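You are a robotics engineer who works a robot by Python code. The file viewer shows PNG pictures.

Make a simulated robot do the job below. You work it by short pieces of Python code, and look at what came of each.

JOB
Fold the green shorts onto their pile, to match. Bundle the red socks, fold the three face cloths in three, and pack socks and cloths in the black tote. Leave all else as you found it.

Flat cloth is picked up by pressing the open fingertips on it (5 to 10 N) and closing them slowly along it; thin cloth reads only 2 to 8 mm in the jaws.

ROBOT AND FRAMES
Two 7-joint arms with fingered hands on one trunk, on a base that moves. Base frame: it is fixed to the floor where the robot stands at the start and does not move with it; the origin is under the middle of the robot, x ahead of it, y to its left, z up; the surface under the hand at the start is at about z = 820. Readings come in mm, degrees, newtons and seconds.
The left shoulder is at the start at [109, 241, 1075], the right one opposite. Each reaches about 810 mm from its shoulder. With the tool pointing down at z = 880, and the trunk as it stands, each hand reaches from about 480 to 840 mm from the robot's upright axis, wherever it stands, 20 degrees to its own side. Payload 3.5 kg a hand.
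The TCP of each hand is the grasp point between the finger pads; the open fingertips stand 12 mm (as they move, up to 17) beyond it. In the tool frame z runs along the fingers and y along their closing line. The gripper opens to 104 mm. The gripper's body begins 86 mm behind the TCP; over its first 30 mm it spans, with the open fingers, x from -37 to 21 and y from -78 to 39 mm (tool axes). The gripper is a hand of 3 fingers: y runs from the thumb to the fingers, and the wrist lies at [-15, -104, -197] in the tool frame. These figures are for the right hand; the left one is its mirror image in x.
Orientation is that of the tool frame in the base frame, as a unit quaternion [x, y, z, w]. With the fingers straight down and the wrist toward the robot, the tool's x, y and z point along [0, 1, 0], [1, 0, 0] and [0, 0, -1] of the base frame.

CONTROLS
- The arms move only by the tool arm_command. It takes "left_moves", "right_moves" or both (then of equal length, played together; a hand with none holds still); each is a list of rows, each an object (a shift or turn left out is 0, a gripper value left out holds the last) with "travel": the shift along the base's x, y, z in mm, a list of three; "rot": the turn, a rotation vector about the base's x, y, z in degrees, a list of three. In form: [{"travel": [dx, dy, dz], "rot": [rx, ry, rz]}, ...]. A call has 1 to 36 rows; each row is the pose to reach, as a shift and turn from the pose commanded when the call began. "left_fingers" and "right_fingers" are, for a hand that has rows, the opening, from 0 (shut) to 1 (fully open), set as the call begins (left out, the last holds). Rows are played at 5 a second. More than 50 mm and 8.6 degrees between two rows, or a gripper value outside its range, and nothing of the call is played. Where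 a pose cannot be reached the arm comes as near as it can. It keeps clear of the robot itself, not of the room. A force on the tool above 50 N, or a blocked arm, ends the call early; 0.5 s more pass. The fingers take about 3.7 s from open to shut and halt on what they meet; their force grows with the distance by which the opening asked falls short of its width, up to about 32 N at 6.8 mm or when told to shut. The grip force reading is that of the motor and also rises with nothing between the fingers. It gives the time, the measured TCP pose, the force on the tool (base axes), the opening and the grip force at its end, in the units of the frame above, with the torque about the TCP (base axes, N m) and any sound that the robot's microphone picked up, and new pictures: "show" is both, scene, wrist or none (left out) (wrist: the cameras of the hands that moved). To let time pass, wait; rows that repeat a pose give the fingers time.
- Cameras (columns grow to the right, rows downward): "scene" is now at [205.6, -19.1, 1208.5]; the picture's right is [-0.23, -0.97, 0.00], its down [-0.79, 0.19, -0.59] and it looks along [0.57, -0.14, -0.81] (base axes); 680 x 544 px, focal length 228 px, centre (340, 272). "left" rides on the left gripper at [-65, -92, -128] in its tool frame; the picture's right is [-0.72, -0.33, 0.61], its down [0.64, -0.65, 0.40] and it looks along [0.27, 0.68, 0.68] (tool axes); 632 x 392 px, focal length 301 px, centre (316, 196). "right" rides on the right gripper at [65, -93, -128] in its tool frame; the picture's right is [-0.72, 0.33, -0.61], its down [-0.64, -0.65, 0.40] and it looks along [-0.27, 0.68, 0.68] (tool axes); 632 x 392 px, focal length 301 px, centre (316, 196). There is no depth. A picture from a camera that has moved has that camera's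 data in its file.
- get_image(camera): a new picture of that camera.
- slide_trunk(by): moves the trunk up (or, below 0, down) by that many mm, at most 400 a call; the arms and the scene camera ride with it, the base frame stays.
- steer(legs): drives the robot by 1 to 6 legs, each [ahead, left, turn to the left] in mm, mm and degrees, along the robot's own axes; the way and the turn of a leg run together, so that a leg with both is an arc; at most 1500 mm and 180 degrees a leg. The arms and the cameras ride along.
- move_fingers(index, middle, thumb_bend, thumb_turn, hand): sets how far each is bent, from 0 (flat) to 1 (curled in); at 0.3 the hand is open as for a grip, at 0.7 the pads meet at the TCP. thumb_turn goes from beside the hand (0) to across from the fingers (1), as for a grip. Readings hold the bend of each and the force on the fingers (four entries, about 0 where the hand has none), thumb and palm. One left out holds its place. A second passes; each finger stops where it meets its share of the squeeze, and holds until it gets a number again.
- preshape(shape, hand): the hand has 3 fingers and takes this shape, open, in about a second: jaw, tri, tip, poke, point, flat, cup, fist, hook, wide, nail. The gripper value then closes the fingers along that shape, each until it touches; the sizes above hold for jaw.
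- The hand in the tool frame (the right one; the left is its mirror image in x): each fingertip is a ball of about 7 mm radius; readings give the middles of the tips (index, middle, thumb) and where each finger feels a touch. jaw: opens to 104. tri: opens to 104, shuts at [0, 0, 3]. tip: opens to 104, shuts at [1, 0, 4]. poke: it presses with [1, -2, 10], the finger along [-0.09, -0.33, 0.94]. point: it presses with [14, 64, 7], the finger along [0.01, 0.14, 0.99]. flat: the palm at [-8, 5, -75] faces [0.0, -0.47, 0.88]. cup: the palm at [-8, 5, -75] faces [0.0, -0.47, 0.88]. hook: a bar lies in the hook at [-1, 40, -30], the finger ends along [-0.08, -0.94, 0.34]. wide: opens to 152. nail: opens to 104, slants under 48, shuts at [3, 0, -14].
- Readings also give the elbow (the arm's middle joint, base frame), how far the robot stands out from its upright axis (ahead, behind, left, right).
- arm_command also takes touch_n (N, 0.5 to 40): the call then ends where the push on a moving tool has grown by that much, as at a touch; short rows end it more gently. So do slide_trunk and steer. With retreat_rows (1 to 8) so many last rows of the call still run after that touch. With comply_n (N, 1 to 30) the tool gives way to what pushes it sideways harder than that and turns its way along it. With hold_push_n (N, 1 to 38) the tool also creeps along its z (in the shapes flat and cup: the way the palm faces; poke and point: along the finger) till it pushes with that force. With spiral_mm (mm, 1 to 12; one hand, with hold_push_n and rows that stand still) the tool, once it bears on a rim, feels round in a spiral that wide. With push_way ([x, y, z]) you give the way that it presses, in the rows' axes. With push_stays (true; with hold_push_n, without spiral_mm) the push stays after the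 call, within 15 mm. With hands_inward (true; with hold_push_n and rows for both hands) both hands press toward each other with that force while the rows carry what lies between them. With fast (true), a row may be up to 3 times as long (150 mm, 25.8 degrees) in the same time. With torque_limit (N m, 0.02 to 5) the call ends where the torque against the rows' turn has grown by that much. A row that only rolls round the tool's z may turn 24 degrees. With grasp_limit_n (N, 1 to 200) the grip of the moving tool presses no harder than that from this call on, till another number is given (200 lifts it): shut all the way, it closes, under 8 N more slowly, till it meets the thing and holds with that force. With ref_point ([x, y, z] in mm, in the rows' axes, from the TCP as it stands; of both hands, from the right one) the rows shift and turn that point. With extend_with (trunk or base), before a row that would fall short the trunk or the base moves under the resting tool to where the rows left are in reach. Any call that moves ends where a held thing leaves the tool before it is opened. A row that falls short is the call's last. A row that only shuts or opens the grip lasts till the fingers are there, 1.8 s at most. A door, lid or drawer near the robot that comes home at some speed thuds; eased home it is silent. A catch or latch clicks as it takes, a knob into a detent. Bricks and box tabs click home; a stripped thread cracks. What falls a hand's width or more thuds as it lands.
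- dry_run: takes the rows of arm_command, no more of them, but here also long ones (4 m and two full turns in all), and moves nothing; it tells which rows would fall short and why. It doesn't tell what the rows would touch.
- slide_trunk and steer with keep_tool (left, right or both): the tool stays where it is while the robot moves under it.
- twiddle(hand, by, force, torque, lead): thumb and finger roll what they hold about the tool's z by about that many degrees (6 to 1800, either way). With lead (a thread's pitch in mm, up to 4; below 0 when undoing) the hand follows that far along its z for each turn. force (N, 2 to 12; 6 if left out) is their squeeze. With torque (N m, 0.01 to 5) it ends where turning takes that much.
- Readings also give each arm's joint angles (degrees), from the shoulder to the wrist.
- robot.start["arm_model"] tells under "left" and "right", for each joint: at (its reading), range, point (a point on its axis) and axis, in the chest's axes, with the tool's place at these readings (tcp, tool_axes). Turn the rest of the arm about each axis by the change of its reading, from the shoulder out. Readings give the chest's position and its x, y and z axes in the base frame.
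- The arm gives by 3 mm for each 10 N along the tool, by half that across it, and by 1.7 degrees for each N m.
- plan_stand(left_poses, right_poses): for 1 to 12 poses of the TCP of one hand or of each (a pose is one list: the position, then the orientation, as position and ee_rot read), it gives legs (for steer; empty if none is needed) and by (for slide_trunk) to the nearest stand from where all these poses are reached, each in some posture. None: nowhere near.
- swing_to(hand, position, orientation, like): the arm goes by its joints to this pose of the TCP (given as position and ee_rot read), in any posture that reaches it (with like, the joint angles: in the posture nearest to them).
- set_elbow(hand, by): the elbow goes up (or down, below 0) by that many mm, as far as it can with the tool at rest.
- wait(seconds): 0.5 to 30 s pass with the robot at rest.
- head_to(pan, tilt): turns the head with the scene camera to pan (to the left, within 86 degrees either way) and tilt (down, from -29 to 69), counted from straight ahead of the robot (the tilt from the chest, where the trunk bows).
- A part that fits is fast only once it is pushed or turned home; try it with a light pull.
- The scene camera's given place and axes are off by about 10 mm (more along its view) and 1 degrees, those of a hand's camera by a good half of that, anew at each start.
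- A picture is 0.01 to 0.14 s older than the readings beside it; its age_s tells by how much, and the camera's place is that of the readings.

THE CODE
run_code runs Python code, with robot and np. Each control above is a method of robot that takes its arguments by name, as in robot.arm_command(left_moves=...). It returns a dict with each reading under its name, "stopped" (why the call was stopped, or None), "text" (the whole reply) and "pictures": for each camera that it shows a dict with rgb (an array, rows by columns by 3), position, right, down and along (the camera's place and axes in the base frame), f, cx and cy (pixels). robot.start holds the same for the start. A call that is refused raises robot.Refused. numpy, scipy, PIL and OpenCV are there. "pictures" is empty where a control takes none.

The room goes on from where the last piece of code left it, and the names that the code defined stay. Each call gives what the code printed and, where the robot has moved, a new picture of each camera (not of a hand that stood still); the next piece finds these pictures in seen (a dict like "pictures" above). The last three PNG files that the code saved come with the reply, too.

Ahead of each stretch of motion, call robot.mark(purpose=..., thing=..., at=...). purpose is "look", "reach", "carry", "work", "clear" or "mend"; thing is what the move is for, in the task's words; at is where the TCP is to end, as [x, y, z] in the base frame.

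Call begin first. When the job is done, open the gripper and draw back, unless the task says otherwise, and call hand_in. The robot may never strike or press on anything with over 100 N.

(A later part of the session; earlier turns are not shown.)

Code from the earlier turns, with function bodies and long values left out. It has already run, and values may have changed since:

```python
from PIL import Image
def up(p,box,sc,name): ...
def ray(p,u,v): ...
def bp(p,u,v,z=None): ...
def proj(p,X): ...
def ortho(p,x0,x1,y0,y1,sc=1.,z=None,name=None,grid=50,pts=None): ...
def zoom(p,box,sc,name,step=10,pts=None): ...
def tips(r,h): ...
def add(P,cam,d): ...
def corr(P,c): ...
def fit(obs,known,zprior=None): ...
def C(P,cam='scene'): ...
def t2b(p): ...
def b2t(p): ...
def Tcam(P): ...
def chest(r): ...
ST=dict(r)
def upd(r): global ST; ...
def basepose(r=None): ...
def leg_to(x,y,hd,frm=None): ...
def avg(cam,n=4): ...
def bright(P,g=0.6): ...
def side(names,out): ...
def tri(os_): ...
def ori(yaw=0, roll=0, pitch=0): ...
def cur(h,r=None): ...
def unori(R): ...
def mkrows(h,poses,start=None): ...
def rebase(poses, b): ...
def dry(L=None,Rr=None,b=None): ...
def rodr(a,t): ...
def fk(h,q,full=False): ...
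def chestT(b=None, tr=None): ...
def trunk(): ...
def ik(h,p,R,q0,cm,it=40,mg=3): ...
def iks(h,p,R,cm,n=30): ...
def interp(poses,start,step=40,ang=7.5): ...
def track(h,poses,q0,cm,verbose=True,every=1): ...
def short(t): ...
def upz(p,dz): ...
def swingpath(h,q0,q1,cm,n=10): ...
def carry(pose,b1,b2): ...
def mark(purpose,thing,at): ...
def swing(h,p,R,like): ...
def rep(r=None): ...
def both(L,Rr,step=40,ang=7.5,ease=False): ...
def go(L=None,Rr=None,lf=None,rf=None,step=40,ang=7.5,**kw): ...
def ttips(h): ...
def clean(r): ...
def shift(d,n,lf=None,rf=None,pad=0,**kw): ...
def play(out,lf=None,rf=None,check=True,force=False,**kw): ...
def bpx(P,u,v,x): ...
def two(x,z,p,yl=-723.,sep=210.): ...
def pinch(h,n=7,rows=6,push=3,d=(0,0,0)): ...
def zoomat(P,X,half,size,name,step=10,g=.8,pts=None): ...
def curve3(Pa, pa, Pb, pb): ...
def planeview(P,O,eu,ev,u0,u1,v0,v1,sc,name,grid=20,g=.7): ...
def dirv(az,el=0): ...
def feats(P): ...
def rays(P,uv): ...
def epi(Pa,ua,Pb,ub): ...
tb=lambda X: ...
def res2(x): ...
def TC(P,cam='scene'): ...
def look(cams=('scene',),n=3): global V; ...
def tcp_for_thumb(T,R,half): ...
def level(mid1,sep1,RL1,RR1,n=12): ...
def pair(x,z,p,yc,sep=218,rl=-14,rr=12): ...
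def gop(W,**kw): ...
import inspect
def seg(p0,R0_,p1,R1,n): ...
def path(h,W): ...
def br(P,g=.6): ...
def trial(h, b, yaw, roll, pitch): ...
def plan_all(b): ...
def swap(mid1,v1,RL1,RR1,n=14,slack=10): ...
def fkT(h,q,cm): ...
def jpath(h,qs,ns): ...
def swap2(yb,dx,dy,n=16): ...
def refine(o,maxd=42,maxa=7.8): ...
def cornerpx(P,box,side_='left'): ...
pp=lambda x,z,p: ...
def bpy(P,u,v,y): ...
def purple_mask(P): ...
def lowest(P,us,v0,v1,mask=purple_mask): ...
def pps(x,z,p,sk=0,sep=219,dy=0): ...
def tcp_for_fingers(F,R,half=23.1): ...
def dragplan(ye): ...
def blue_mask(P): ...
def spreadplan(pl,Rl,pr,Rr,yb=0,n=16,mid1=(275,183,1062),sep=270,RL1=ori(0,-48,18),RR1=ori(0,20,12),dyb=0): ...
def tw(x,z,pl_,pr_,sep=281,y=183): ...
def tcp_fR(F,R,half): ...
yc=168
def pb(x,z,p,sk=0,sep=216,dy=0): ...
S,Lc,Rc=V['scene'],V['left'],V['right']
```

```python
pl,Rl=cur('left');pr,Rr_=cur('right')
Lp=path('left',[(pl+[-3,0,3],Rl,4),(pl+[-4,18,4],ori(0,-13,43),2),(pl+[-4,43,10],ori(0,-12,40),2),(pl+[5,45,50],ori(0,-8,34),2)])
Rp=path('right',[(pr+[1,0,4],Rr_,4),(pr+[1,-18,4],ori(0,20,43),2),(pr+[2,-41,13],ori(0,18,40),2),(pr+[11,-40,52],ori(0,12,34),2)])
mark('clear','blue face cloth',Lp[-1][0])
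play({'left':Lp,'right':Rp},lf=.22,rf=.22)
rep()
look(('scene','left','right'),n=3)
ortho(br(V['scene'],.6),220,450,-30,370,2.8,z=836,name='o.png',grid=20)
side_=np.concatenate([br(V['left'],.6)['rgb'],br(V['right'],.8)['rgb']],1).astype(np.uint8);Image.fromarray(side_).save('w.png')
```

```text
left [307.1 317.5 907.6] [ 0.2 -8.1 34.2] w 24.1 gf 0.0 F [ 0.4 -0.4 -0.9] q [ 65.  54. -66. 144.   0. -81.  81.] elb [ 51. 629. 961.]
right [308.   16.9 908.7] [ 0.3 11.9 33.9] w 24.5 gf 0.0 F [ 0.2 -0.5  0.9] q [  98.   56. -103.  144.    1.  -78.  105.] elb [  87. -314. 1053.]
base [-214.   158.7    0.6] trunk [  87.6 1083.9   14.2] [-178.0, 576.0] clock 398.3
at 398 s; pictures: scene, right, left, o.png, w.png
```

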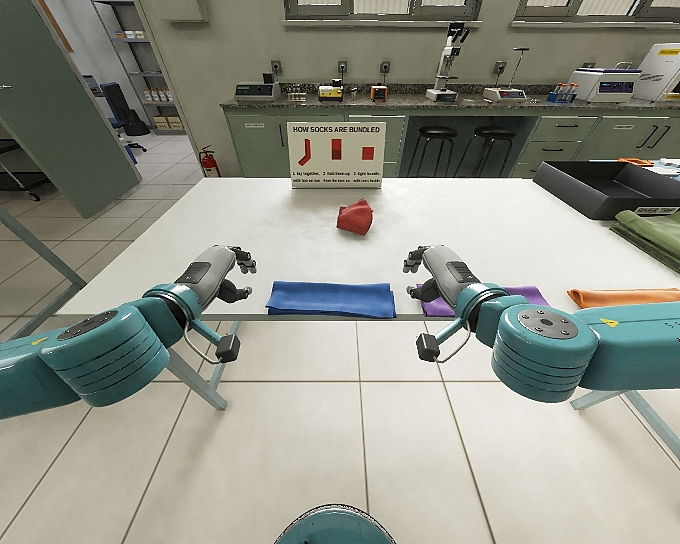

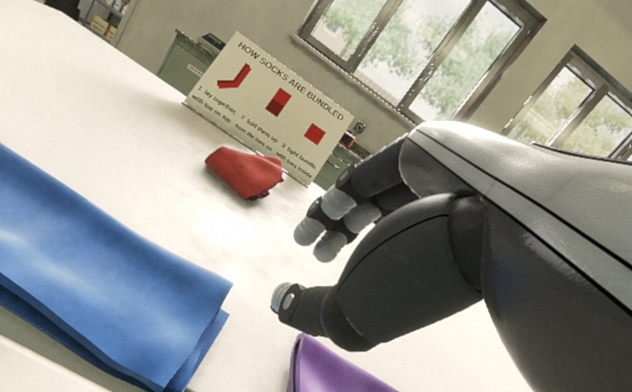

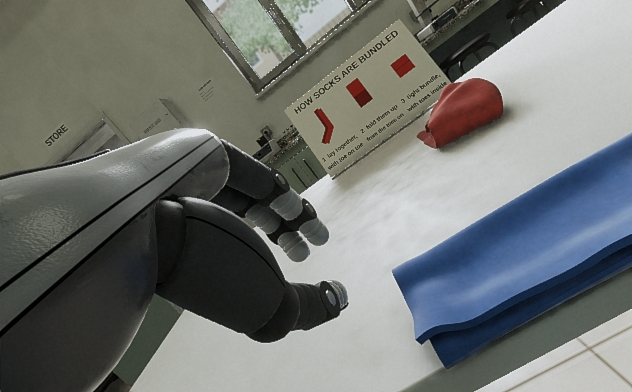

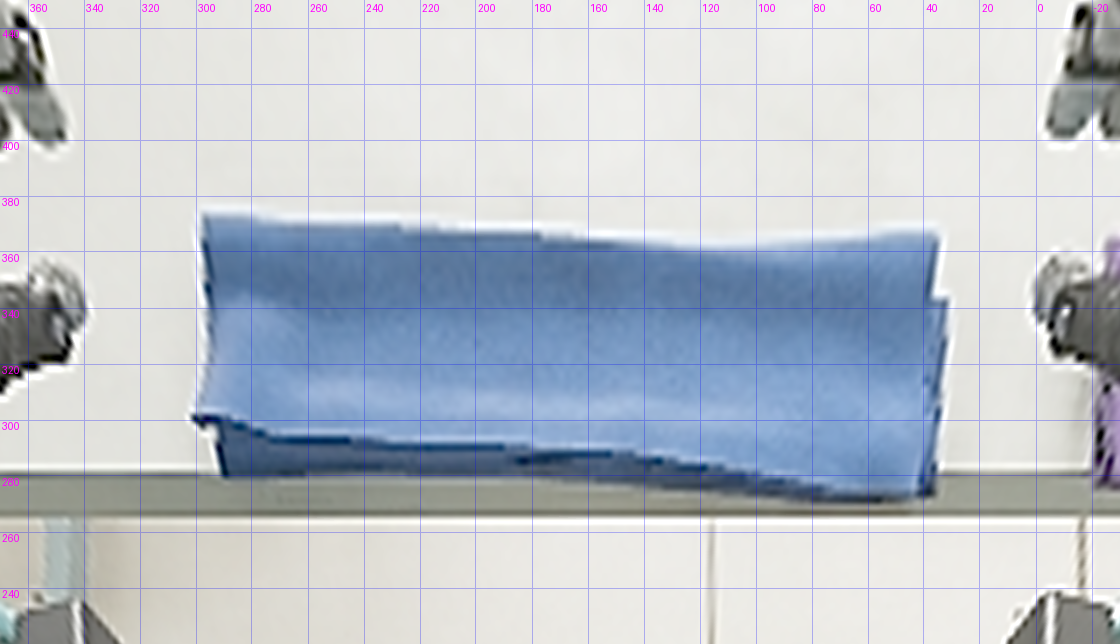

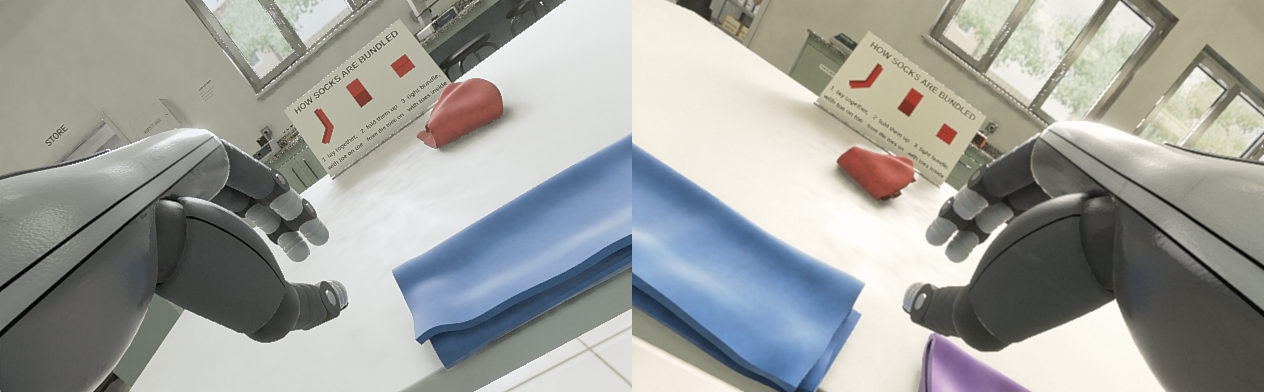

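```python
rep()
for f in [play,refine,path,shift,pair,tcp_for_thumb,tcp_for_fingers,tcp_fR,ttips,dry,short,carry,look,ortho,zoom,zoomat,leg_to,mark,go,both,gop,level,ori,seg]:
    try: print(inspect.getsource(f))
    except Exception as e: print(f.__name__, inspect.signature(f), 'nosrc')
look(['scene','left','right'],3)
```

```text
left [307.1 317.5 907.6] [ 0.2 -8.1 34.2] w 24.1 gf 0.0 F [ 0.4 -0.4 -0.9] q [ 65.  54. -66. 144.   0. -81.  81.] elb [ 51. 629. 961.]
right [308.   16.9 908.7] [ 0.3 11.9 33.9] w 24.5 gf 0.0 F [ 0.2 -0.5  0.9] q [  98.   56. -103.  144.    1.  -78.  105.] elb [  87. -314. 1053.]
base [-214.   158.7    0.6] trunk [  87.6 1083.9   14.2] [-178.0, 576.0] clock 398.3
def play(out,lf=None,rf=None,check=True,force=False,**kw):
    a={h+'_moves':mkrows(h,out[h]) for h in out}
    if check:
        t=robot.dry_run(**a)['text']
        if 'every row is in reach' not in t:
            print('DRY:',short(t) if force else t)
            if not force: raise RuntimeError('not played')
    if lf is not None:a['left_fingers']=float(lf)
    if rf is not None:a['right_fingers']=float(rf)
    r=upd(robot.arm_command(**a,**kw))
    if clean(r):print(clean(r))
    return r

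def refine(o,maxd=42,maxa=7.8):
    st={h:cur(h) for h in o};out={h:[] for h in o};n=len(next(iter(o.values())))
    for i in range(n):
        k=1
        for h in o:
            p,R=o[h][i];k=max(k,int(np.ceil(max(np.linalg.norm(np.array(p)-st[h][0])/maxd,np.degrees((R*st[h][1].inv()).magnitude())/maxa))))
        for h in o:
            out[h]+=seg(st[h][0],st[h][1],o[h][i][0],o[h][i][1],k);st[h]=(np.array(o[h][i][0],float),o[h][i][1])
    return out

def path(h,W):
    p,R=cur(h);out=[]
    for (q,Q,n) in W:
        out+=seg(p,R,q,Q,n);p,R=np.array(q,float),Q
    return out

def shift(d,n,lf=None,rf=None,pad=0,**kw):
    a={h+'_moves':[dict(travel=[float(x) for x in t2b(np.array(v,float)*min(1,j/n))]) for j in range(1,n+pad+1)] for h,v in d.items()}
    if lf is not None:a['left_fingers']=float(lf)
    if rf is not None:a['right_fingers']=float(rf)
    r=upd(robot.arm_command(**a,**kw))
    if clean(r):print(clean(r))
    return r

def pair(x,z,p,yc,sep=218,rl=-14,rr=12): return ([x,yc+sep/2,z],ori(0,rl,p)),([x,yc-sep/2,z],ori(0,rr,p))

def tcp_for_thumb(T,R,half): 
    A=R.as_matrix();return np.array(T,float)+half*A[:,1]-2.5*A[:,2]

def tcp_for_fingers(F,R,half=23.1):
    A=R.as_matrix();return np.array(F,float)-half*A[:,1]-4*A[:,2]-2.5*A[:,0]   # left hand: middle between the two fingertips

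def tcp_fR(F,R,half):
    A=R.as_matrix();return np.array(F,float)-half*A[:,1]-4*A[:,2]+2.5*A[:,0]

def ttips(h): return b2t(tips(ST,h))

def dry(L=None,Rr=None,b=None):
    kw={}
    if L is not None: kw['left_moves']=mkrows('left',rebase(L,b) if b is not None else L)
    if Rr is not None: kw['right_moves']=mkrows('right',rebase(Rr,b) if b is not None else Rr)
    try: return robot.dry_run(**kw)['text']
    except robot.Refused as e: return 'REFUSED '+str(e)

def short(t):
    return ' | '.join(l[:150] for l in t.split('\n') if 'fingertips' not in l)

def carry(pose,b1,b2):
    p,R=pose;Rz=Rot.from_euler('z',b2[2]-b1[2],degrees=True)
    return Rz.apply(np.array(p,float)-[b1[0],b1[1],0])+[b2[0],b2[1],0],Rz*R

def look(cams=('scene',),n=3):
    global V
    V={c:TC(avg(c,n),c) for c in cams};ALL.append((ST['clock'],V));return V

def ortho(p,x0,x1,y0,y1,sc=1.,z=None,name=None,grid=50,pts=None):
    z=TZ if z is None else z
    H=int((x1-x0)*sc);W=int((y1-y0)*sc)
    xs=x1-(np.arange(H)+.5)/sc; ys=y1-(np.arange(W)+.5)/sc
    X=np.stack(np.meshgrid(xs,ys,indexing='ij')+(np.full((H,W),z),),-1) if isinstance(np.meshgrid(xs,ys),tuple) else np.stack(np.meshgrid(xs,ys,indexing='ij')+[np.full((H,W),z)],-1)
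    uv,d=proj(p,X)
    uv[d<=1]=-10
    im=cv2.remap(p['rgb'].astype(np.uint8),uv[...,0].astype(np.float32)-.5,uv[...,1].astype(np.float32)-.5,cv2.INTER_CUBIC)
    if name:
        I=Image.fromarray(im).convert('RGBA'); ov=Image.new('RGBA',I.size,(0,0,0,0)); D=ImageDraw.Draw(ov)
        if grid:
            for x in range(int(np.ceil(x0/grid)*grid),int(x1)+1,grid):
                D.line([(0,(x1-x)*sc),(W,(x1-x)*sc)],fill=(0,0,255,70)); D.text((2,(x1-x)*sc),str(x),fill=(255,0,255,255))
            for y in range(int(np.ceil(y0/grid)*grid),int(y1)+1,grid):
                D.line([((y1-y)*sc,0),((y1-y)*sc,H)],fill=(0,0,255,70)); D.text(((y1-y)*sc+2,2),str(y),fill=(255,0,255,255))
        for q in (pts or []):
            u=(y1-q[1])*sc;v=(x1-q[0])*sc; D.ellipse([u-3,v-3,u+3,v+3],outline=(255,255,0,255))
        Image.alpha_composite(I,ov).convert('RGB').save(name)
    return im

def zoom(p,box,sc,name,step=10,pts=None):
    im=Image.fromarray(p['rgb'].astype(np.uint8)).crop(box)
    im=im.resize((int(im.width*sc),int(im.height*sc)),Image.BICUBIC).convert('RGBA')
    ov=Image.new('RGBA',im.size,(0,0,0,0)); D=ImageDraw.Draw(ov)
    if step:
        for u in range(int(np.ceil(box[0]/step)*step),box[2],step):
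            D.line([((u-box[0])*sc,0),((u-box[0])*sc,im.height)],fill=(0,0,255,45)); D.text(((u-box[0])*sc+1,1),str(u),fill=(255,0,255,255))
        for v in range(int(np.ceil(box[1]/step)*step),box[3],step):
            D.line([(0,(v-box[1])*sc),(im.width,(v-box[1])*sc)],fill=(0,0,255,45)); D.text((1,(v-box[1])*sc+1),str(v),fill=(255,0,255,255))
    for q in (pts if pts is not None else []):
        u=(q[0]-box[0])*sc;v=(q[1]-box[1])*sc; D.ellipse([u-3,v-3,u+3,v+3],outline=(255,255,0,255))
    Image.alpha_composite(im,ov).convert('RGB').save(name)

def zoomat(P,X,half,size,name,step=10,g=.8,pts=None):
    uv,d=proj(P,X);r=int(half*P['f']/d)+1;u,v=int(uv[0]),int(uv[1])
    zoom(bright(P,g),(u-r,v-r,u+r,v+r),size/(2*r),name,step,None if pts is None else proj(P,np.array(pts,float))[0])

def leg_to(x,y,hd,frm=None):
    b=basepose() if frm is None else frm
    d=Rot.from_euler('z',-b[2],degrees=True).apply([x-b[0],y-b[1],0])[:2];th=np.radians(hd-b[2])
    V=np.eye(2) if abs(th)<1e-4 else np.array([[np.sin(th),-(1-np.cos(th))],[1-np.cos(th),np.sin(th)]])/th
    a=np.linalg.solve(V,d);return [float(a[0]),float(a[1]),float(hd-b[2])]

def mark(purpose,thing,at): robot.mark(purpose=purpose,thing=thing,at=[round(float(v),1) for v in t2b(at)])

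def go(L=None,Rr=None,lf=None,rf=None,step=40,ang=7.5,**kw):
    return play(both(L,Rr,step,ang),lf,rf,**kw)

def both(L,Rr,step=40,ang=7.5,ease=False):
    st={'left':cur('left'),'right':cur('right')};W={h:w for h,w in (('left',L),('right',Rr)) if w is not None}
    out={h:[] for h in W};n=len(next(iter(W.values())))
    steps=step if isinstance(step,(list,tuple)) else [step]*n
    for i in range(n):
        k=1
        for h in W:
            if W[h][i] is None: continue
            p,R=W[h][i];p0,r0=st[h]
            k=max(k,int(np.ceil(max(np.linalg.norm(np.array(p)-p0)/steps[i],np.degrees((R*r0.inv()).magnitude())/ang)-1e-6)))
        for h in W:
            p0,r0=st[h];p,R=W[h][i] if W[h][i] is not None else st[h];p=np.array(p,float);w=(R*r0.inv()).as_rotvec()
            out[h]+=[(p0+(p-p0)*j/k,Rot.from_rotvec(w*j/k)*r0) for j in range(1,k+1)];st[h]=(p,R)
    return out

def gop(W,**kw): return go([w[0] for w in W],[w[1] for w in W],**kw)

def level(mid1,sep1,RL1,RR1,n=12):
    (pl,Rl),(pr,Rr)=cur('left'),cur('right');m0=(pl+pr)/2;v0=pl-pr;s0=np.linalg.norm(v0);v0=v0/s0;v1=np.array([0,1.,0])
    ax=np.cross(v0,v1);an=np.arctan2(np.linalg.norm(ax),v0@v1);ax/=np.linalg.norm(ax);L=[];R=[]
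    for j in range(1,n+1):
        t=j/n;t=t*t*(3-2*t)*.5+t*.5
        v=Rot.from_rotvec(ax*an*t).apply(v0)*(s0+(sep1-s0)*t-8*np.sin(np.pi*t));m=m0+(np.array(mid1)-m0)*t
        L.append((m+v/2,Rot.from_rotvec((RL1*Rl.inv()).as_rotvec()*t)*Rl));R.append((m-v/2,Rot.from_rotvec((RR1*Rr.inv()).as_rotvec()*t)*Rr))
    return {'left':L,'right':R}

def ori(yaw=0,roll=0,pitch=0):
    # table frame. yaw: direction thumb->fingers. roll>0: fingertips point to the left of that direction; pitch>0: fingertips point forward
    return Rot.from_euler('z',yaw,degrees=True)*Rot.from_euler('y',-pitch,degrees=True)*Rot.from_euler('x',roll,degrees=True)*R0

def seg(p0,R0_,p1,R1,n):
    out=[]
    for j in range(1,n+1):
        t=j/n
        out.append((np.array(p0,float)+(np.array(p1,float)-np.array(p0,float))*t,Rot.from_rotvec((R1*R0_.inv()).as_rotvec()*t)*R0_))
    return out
at 398 s; pictures: none, as the robot has not moved
```

```python
P=V['scene']
Image.fromarray(br(P,0.8)['rgb'].astype(np.uint8) if isinstance(br(P,0.8),dict) else br(P,0.8).astype(np.uint8)).resize((1360,1088),Image.BICUBIC).save('a.png')
ims=[]
for c in ('left','right'):
    b=br(V[c],0.8); ims.append((b['rgb'] if isinstance(b,dict) else b).astype(np.uint8))
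Image.fromarray(np.vstack(ims)).resize((1138,1411),Image.BICUBIC).save('b.png')
ortho(bright(P,.8),200,800,-320,420,2,z=836,name='c.png')
print(P['position'],P['along'])
```

```text
[   9.4  149.1 1210.8] [ 0.7 -0.  -0.7]
at 398 s; pictures: a.png, b.png, c.png
```

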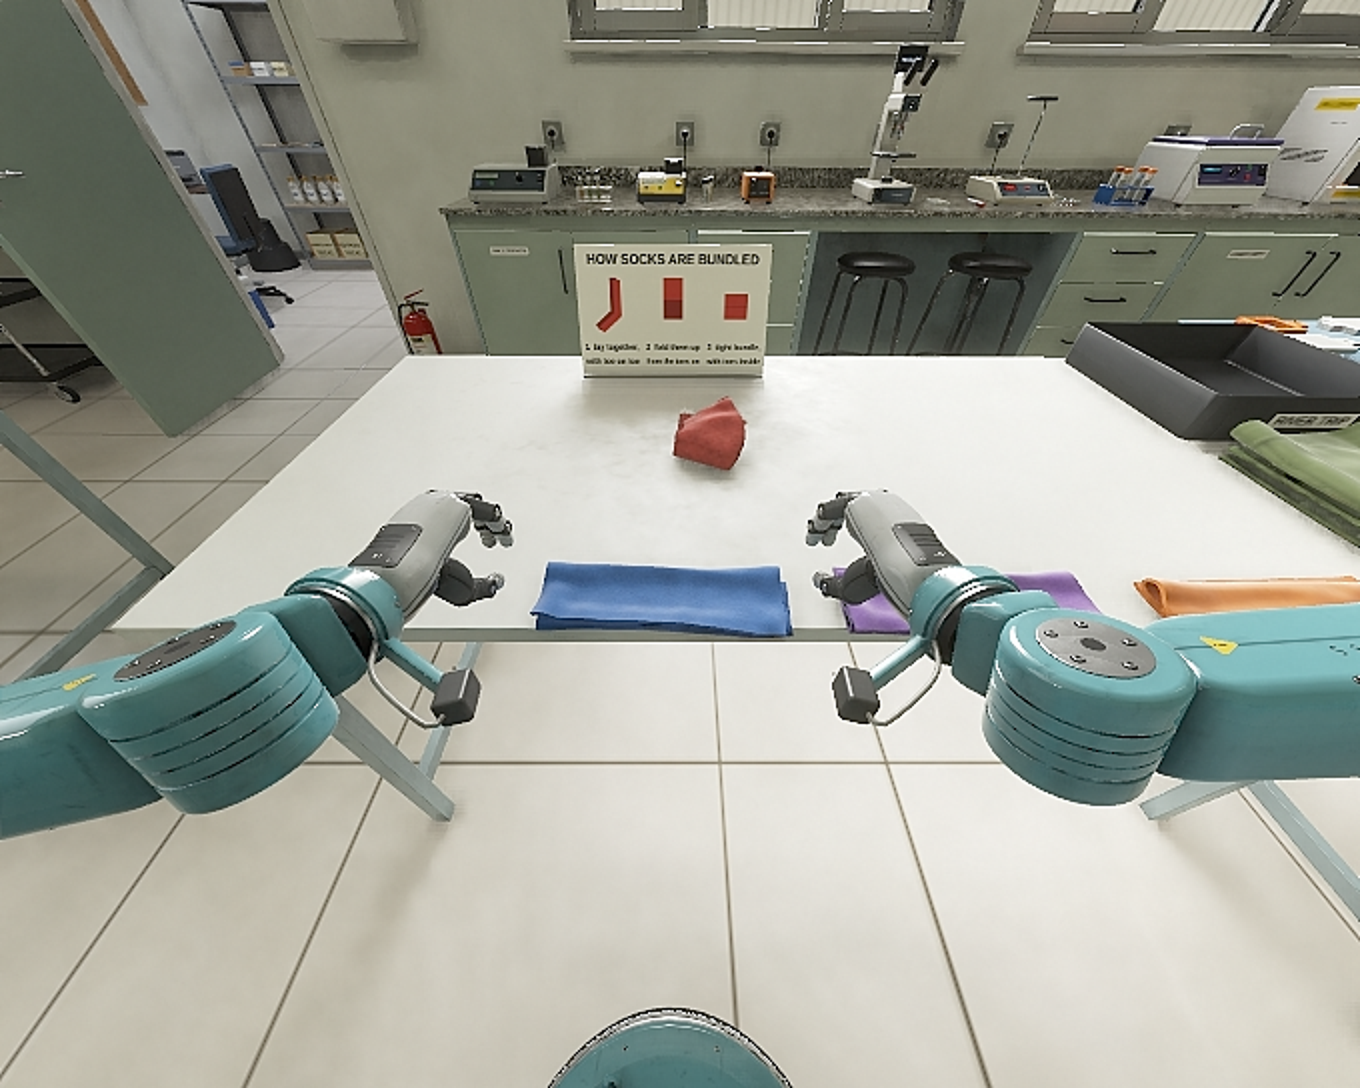

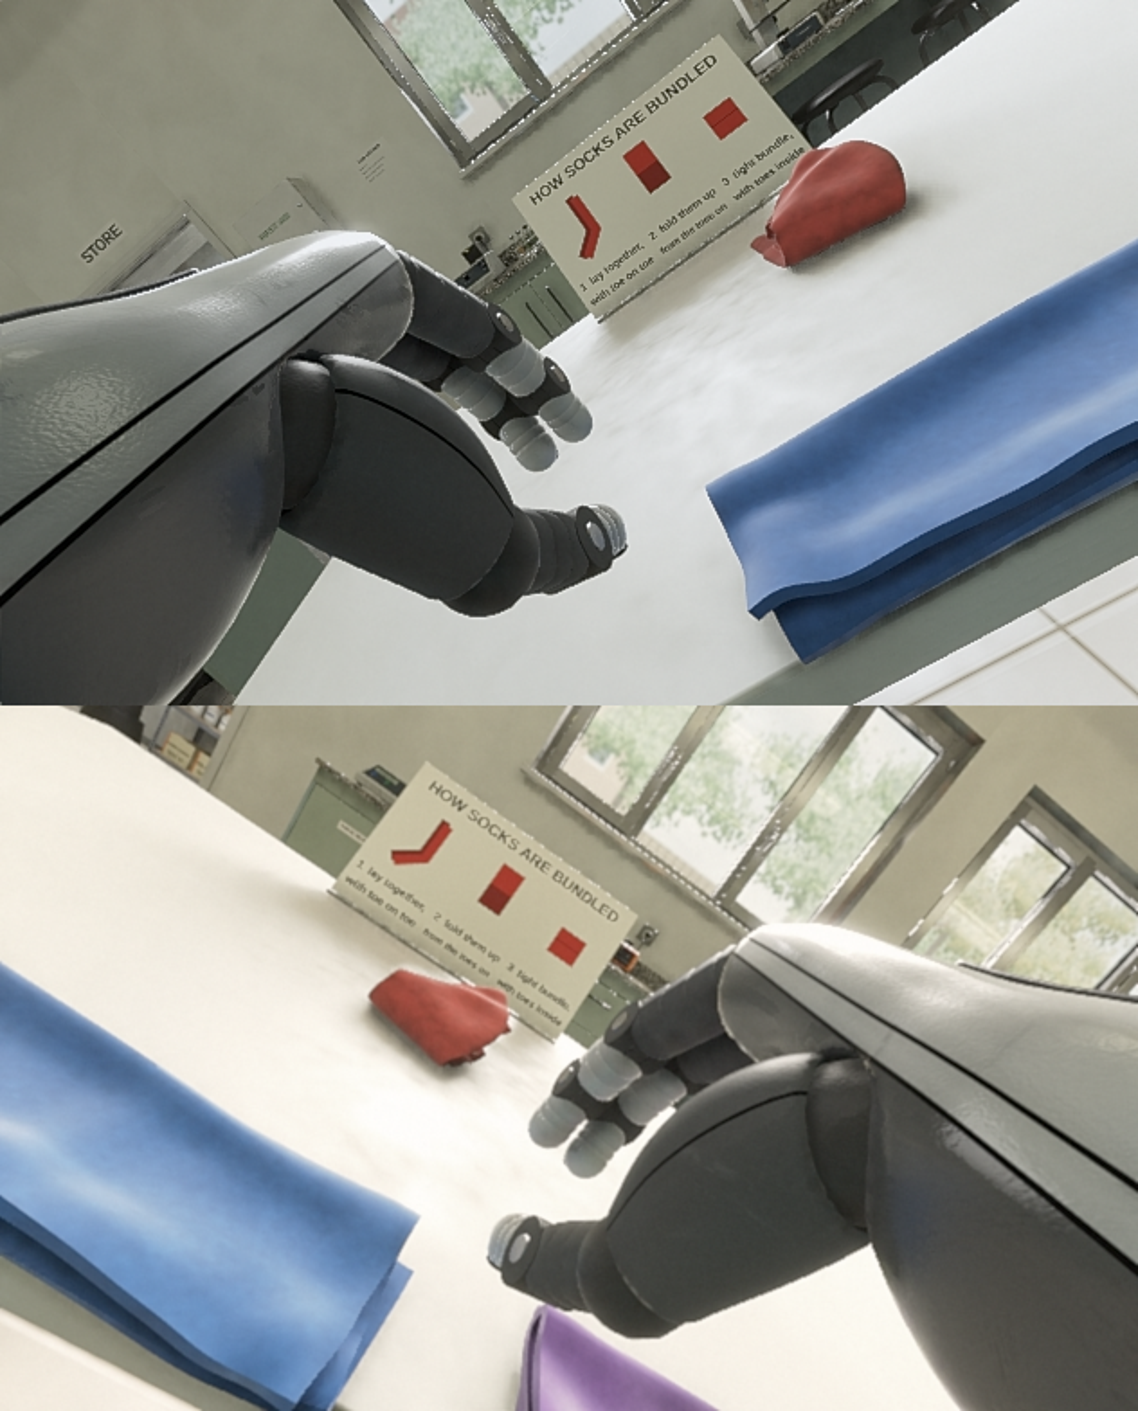

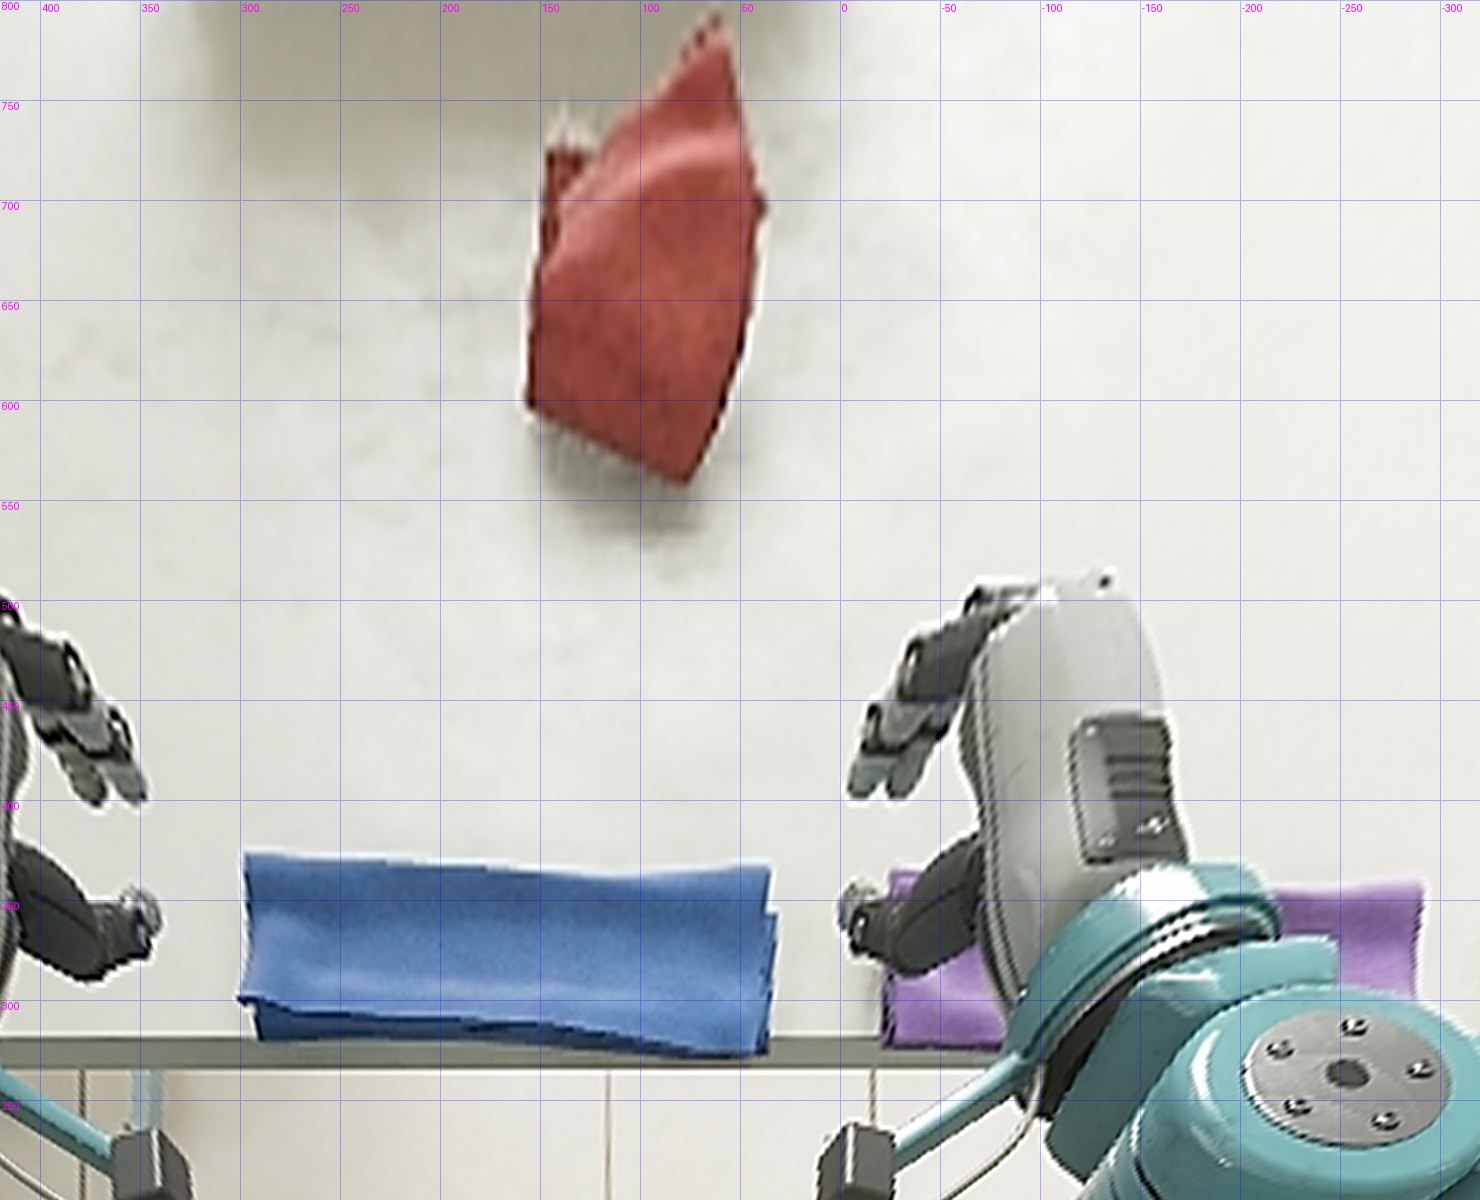

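```python
B=(40,-740,-4)
for rl in (-12,-20):
  for x in (845,880,915):
    W=[(x-60,990,30),(x,935,28),(x,900,25),(x-50,845,15)]
    L=[carry(pair(xx,z,p,-838,176,rl,8)[0],(0,0,0),(0,0,0)) for xx,z,p in W]
    R=[carry(pair(xx,z,p,-838,176,rl,8)[1],(0,0,0),(0,0,0)) for xx,z,p in W]
    t=dry(L,R,B)
    print(rl,x,short(t)[:700]);print()
```

```text
-12 845 every row is in reach

-12 880 every row is in reach

-12 915 left hand would fall short: row 2, 3, 4 (row 2: the arm is stretched; short by 22.0 mm and 1.0 degrees; the last pose is in reach with the trunk moved | right hand would fall short: row 2, 3, 4 (row 2: the arm is stretched; short by 24.0 mm and 1.0 degrees; the last pose is in reach with the trunk move

-20 845 every row is in reach

-20 880 every row is in reach

-20 915 left hand would fall short: row 2, 3, 4 (row 2: the arm is stretched; short by 18.0 mm and 0.0 degrees; another posture of the arm reaches the last po | right hand would fall short: row 2, 3, 4 (row 2: the arm is stretched; short by 24.0 mm and 1.0 degrees; the last pose is in reach with the trunk move
at 398 s; pictures: scene
```

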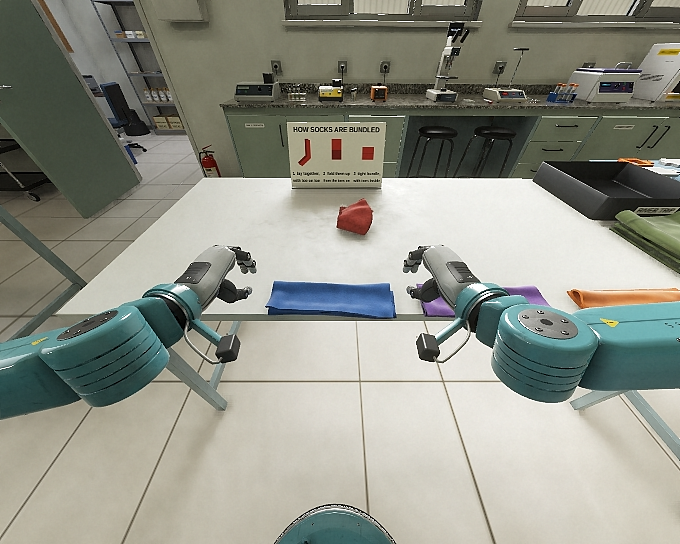

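```python
def tipt(h):
    p,R=cur(h);return R.inv().apply(ttips(h)-p)
print(tipt('left'),tipt('right'))
def tcpF(h,F,R,half,tz=7.):
    A=R.as_matrix();return np.array(F,float)-half*A[:,1]-tz*A[:,2]+(-2.5 if h=='left' else 2.5)*A[:,0]
RLg,RRg=ori(0,-12,45),ori(0,10,45)
hf=(104*.65+15)/2
pl=tcpF('left',(323,254,842),RLg,hf);pr=tcpF('right',(317,78,842),RRg,hf)
print(pl,pr)
L=path('left',[(pl+[-2,12,74],ori(0,-11,40),3),(pl+[-7,2,42],RLg,2),(pl+[-4,0,16],RLg,2),(pl,RLg,2)])
R=path('right',[(pr+[0,-12,74],ori(0,11,40),3),(pr+[-7,-2,42],RRg,2),(pr+[-4,0,16],RRg,2),(pr,RRg,2)])
print(short(dry(L,R)))
for (p,Rr_) in L: print(p,p-hf*Rr_.as_matrix()[:,1]+6*Rr_.as_matrix()[:,2])
for (p,Rr_) in R: print(p,p-hf*Rr_.as_matrix()[:,1]+6*Rr_.as_matrix()[:,2])
```

```text
[[ -5.7  17.9   4.2]
 [ 11.1  18.4   4.1]
 [ -0.2 -20.1   3.4]] [[  5.7  17.8   3.7]
 [-11.5  18.5   3.9]
 [ -0.2 -20.1   3.3]]
[288.6 253.  818. ] [282.6  79.2 818. ]
left hand would fall short: row 2 (row 2: joint 4 at its end (1 is at the shoulder); short by 20.0 mm and 2.0 degrees; another posture of the arm reac | right hand would fall short: row 1, 2, 3 (row 1: joint 4 at its end (1 is at the shoulder); short by 20.0 mm and 2.0 degrees; another posture of the a
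[300.3 300.  902.4] [270.4 299.  873.3]
[293.4 282.5 897.2] [264.6 281.5 867.1]
[286.6 265.  892. ] [258.7 263.9 860.9]
[284.1 260.  876. ] [257.6 258.8 843.8]
[281.6 255.  860. ] [256.5 253.8 826.7]
[283.1 254.  847. ] [258.  252.8 813.7]
[284.6 253.  834. ] [259.5 251.8 800.7]
[286.6 253.  826. ] [261.5 251.8 792.7]
[288.6 253.  818. ] [263.5 251.8 784.7]
[299.5  33.7 903.1] [269.5  34.8 874.1]
[291.1  50.5 897.6] [262.1  51.6 867.5]
[282.6  67.2 892. ] [254.8  68.4 860.9]
[279.1  72.2 876. ] [252.7  73.3 843.7]
[275.6  77.2 860. ] [250.6  78.3 826.6]
[277.1  78.2 847. ] [252.1  79.3 813.6]
[278.6  79.2 834. ] [253.6  80.3 800.6]
[280.6  79.2 826. ] [255.6  80.3 792.6]
[282.6  79.2 818. ] [257.6  80.3 784.6]
at 398 s; pictures: scene
```

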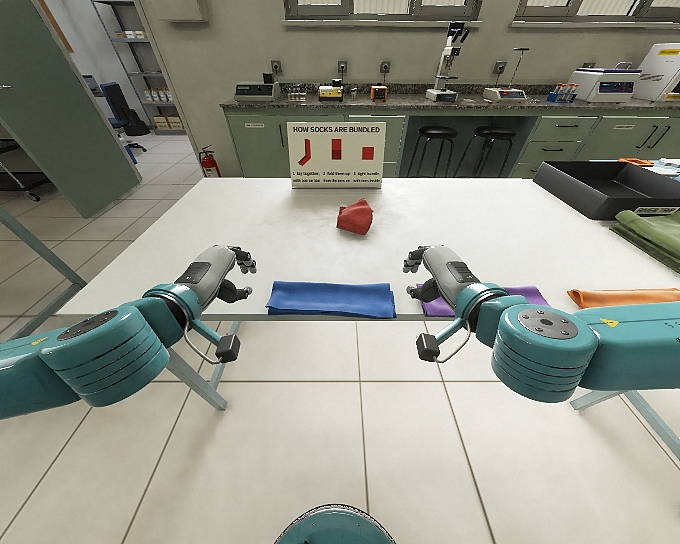

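```python
pl=tcpF('left',(323,254,842),RLg,hf,4);pr=tcpF('right',(317,78,842),RRg,hf,4)
def mkp(a,b,c):
    L=path('left',[((a,268,893),ori(0,-10,b),3),((pl[0]+c,255,862),ori(0,-12,38),2),(pl+[-3,0,18],ori(0,-12,43),2),(pl,RLg,2)])
    R=path('right',[((a-3,66,893),ori(0,10,b),3),((pr[0]+c,77,862),ori(0,10,38),2),(pr+[-3,0,18],ori(0,10,43),2),(pr,RRg,2)])
    return L,R
for a,b,c in [(303,33,0),(305,30,0),(300,32,-2)]:
    L,R=mkp(a,b,c);print(a,b,c,short(dry(L,R)))
for (p,Rr_) in R: print(p,p-hf*Rr_.as_matrix()[:,1]+3*Rr_.as_matrix()[:,2])
```

```text
303 33 0 every row is in reach
305 30 0 every row is in reach
300 32 -2 every row is in reach
[304.3  33.3 903.5] [271.4  33.8 878.3]
[300.7  49.6 898.2] [267.5  50.1 873.5]
[297.  66. 893.] [263.5  66.5 868.6]
[289.9  71.5 877.5] [257.7  72.  851.4]
[282.7  77.  862. ] [252.   77.5 834.2]
[282.2  78.4 847.9] [252.7  78.9 818.9]
[281.7  79.8 833.9] [253.5  80.3 803.6]
[283.2  79.8 824.9] [255.5  80.3 794.1]
[284.7  79.8 815.9] [257.6  80.3 784.6]
at 398 s; pictures: scene
```

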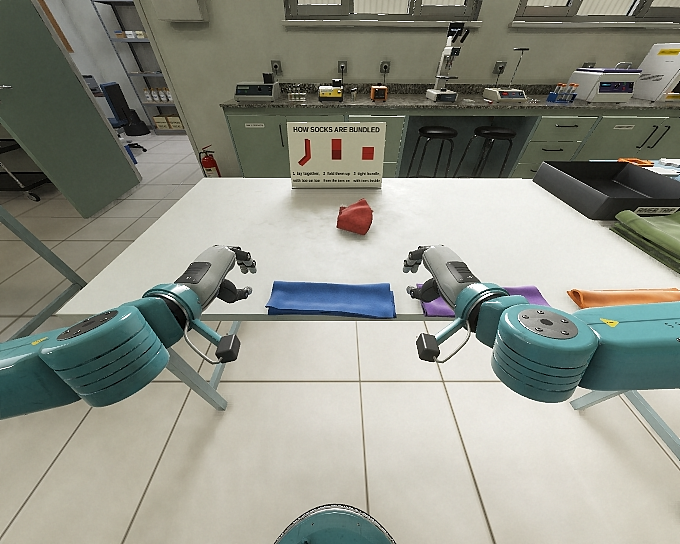

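```python
L,R=mkp(300,32,-2)
mark('reach','blue face cloth',pl)
r=play({'left':L,'right':R},lf=.65,rf=.65)
rep();print(ttips('left'),ttips('right'))
```

```text
left [290.7 252.3 815.7] [ -0.5 -11.6  44.7] w 66.6 gf 0.1 F [ 0.4 -0.3  0.5] q [ 51.  43. -83. 131. -40. -75.  94.] elb [ 37. 584. 888.]
right [283.4  79.6 816.6] [ 0.1  9.9 44.7] w 66.2 gf 0.1 F [ 0.1 -0.2  0.7] q [  82.   34. -117.  132.  -31.  -98.  113.] elb [ 136. -227.  968.]
base [-214.   158.7    0.6] trunk [  87.3 1084.4   14.2] [-178.0, 576.0] clock 401.1
[[321.9 245.4 843.1]
 [324.7 262.  841. ]
 [263.5 252.9 783.6]] [[314.8  86.  843. ]
 [315.6  69.5 840.3]
 [255.6  80.1 784.9]]
at 401 s; pictures: scene, right, left
```

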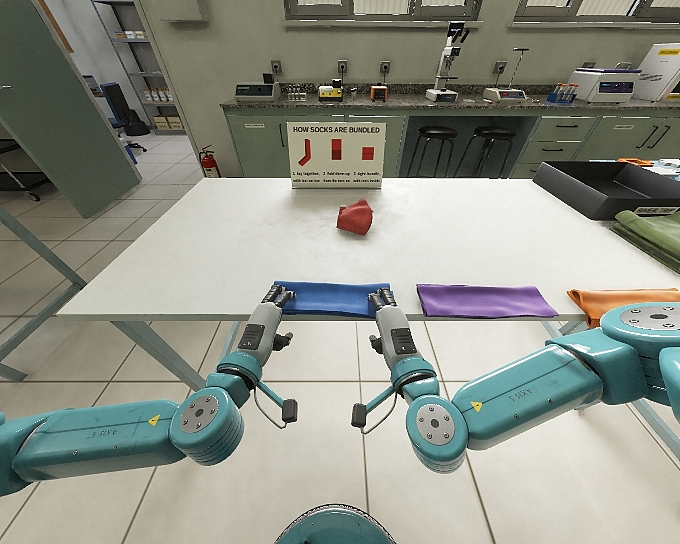

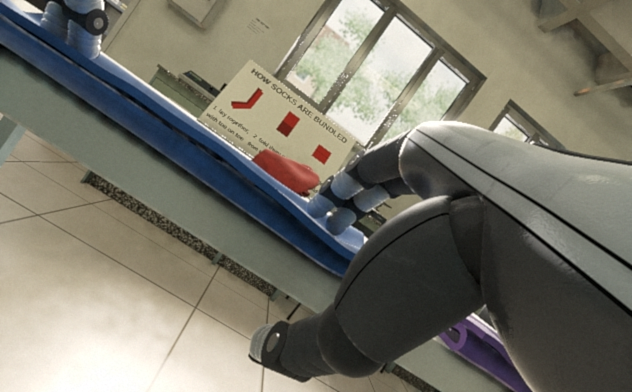

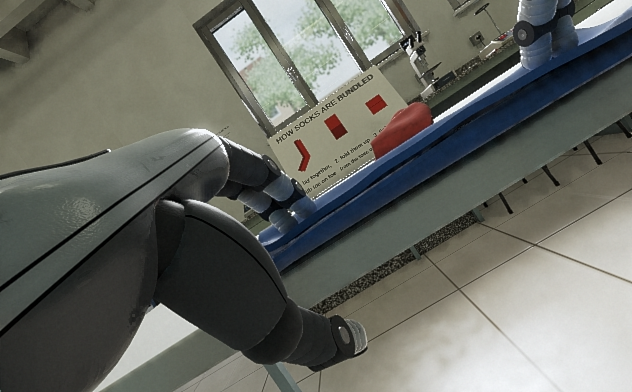

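```python
pl,Rl=cur('left');pr,Rr_=cur('right')
L=path('left',[(pl+[0,0,-4.5],Rl,2),(pl+[-24,0,-4.5],Rl,4)])
R=path('right',[(pr+[0,0,-4.5],Rr_,2),(pr+[-17,0,-4.5],Rr_,4)])
mark('reach','blue face cloth',L[-1][0])
r=play({'left':L,'right':R})
rep();print(ttips('left'),ttips('right'))
look(['scene','left','right'],2)
def hands(name='b.png',g=.7,sc=1.8):
    ims=[bright(V[c],g)['rgb'].astype(np.uint8) for c in ('left','right') if c in V]
    im=Image.fromarray(np.vstack(ims));im.resize((int(im.width*sc),int(im.height*sc)),Image.BICUBIC).save(name)
hands();ortho(bright(V['scene'],.8),200,420,0,340,3,z=836,name='c.png')
```

```text
left [267.1 253.2 812. ] [ -0.5 -11.6  44.7] w 68.0 gf 0.0 F [ 1.  -1.2  1.5] q [ 48.  43. -84. 134. -44. -77.  93.] elb [ 25. 587. 882.]
right [266.4  79.6 812. ] [-0.   9.9 44.8] w 67.0 gf 0.1 F [ 1.  -0.3  1.7] q [  78.   34. -116.  133.  -35.  -99.  111.] elb [ 127. -229.  952.]
base [-214.   158.7    0.6] trunk [  87.5 1084.1   14.2] [-178.0, 576.0] clock 402.8
[[298.3 246.3 839.4]
 [301.6 262.7 836.8]
 [239.9 253.8 779.9]] [[297.8  85.9 838.5]
 [299.9  70.2 836.7]
 [238.7  80.1 780.3]]
at 403 s; pictures: scene, right, left, b.png, c.png
```

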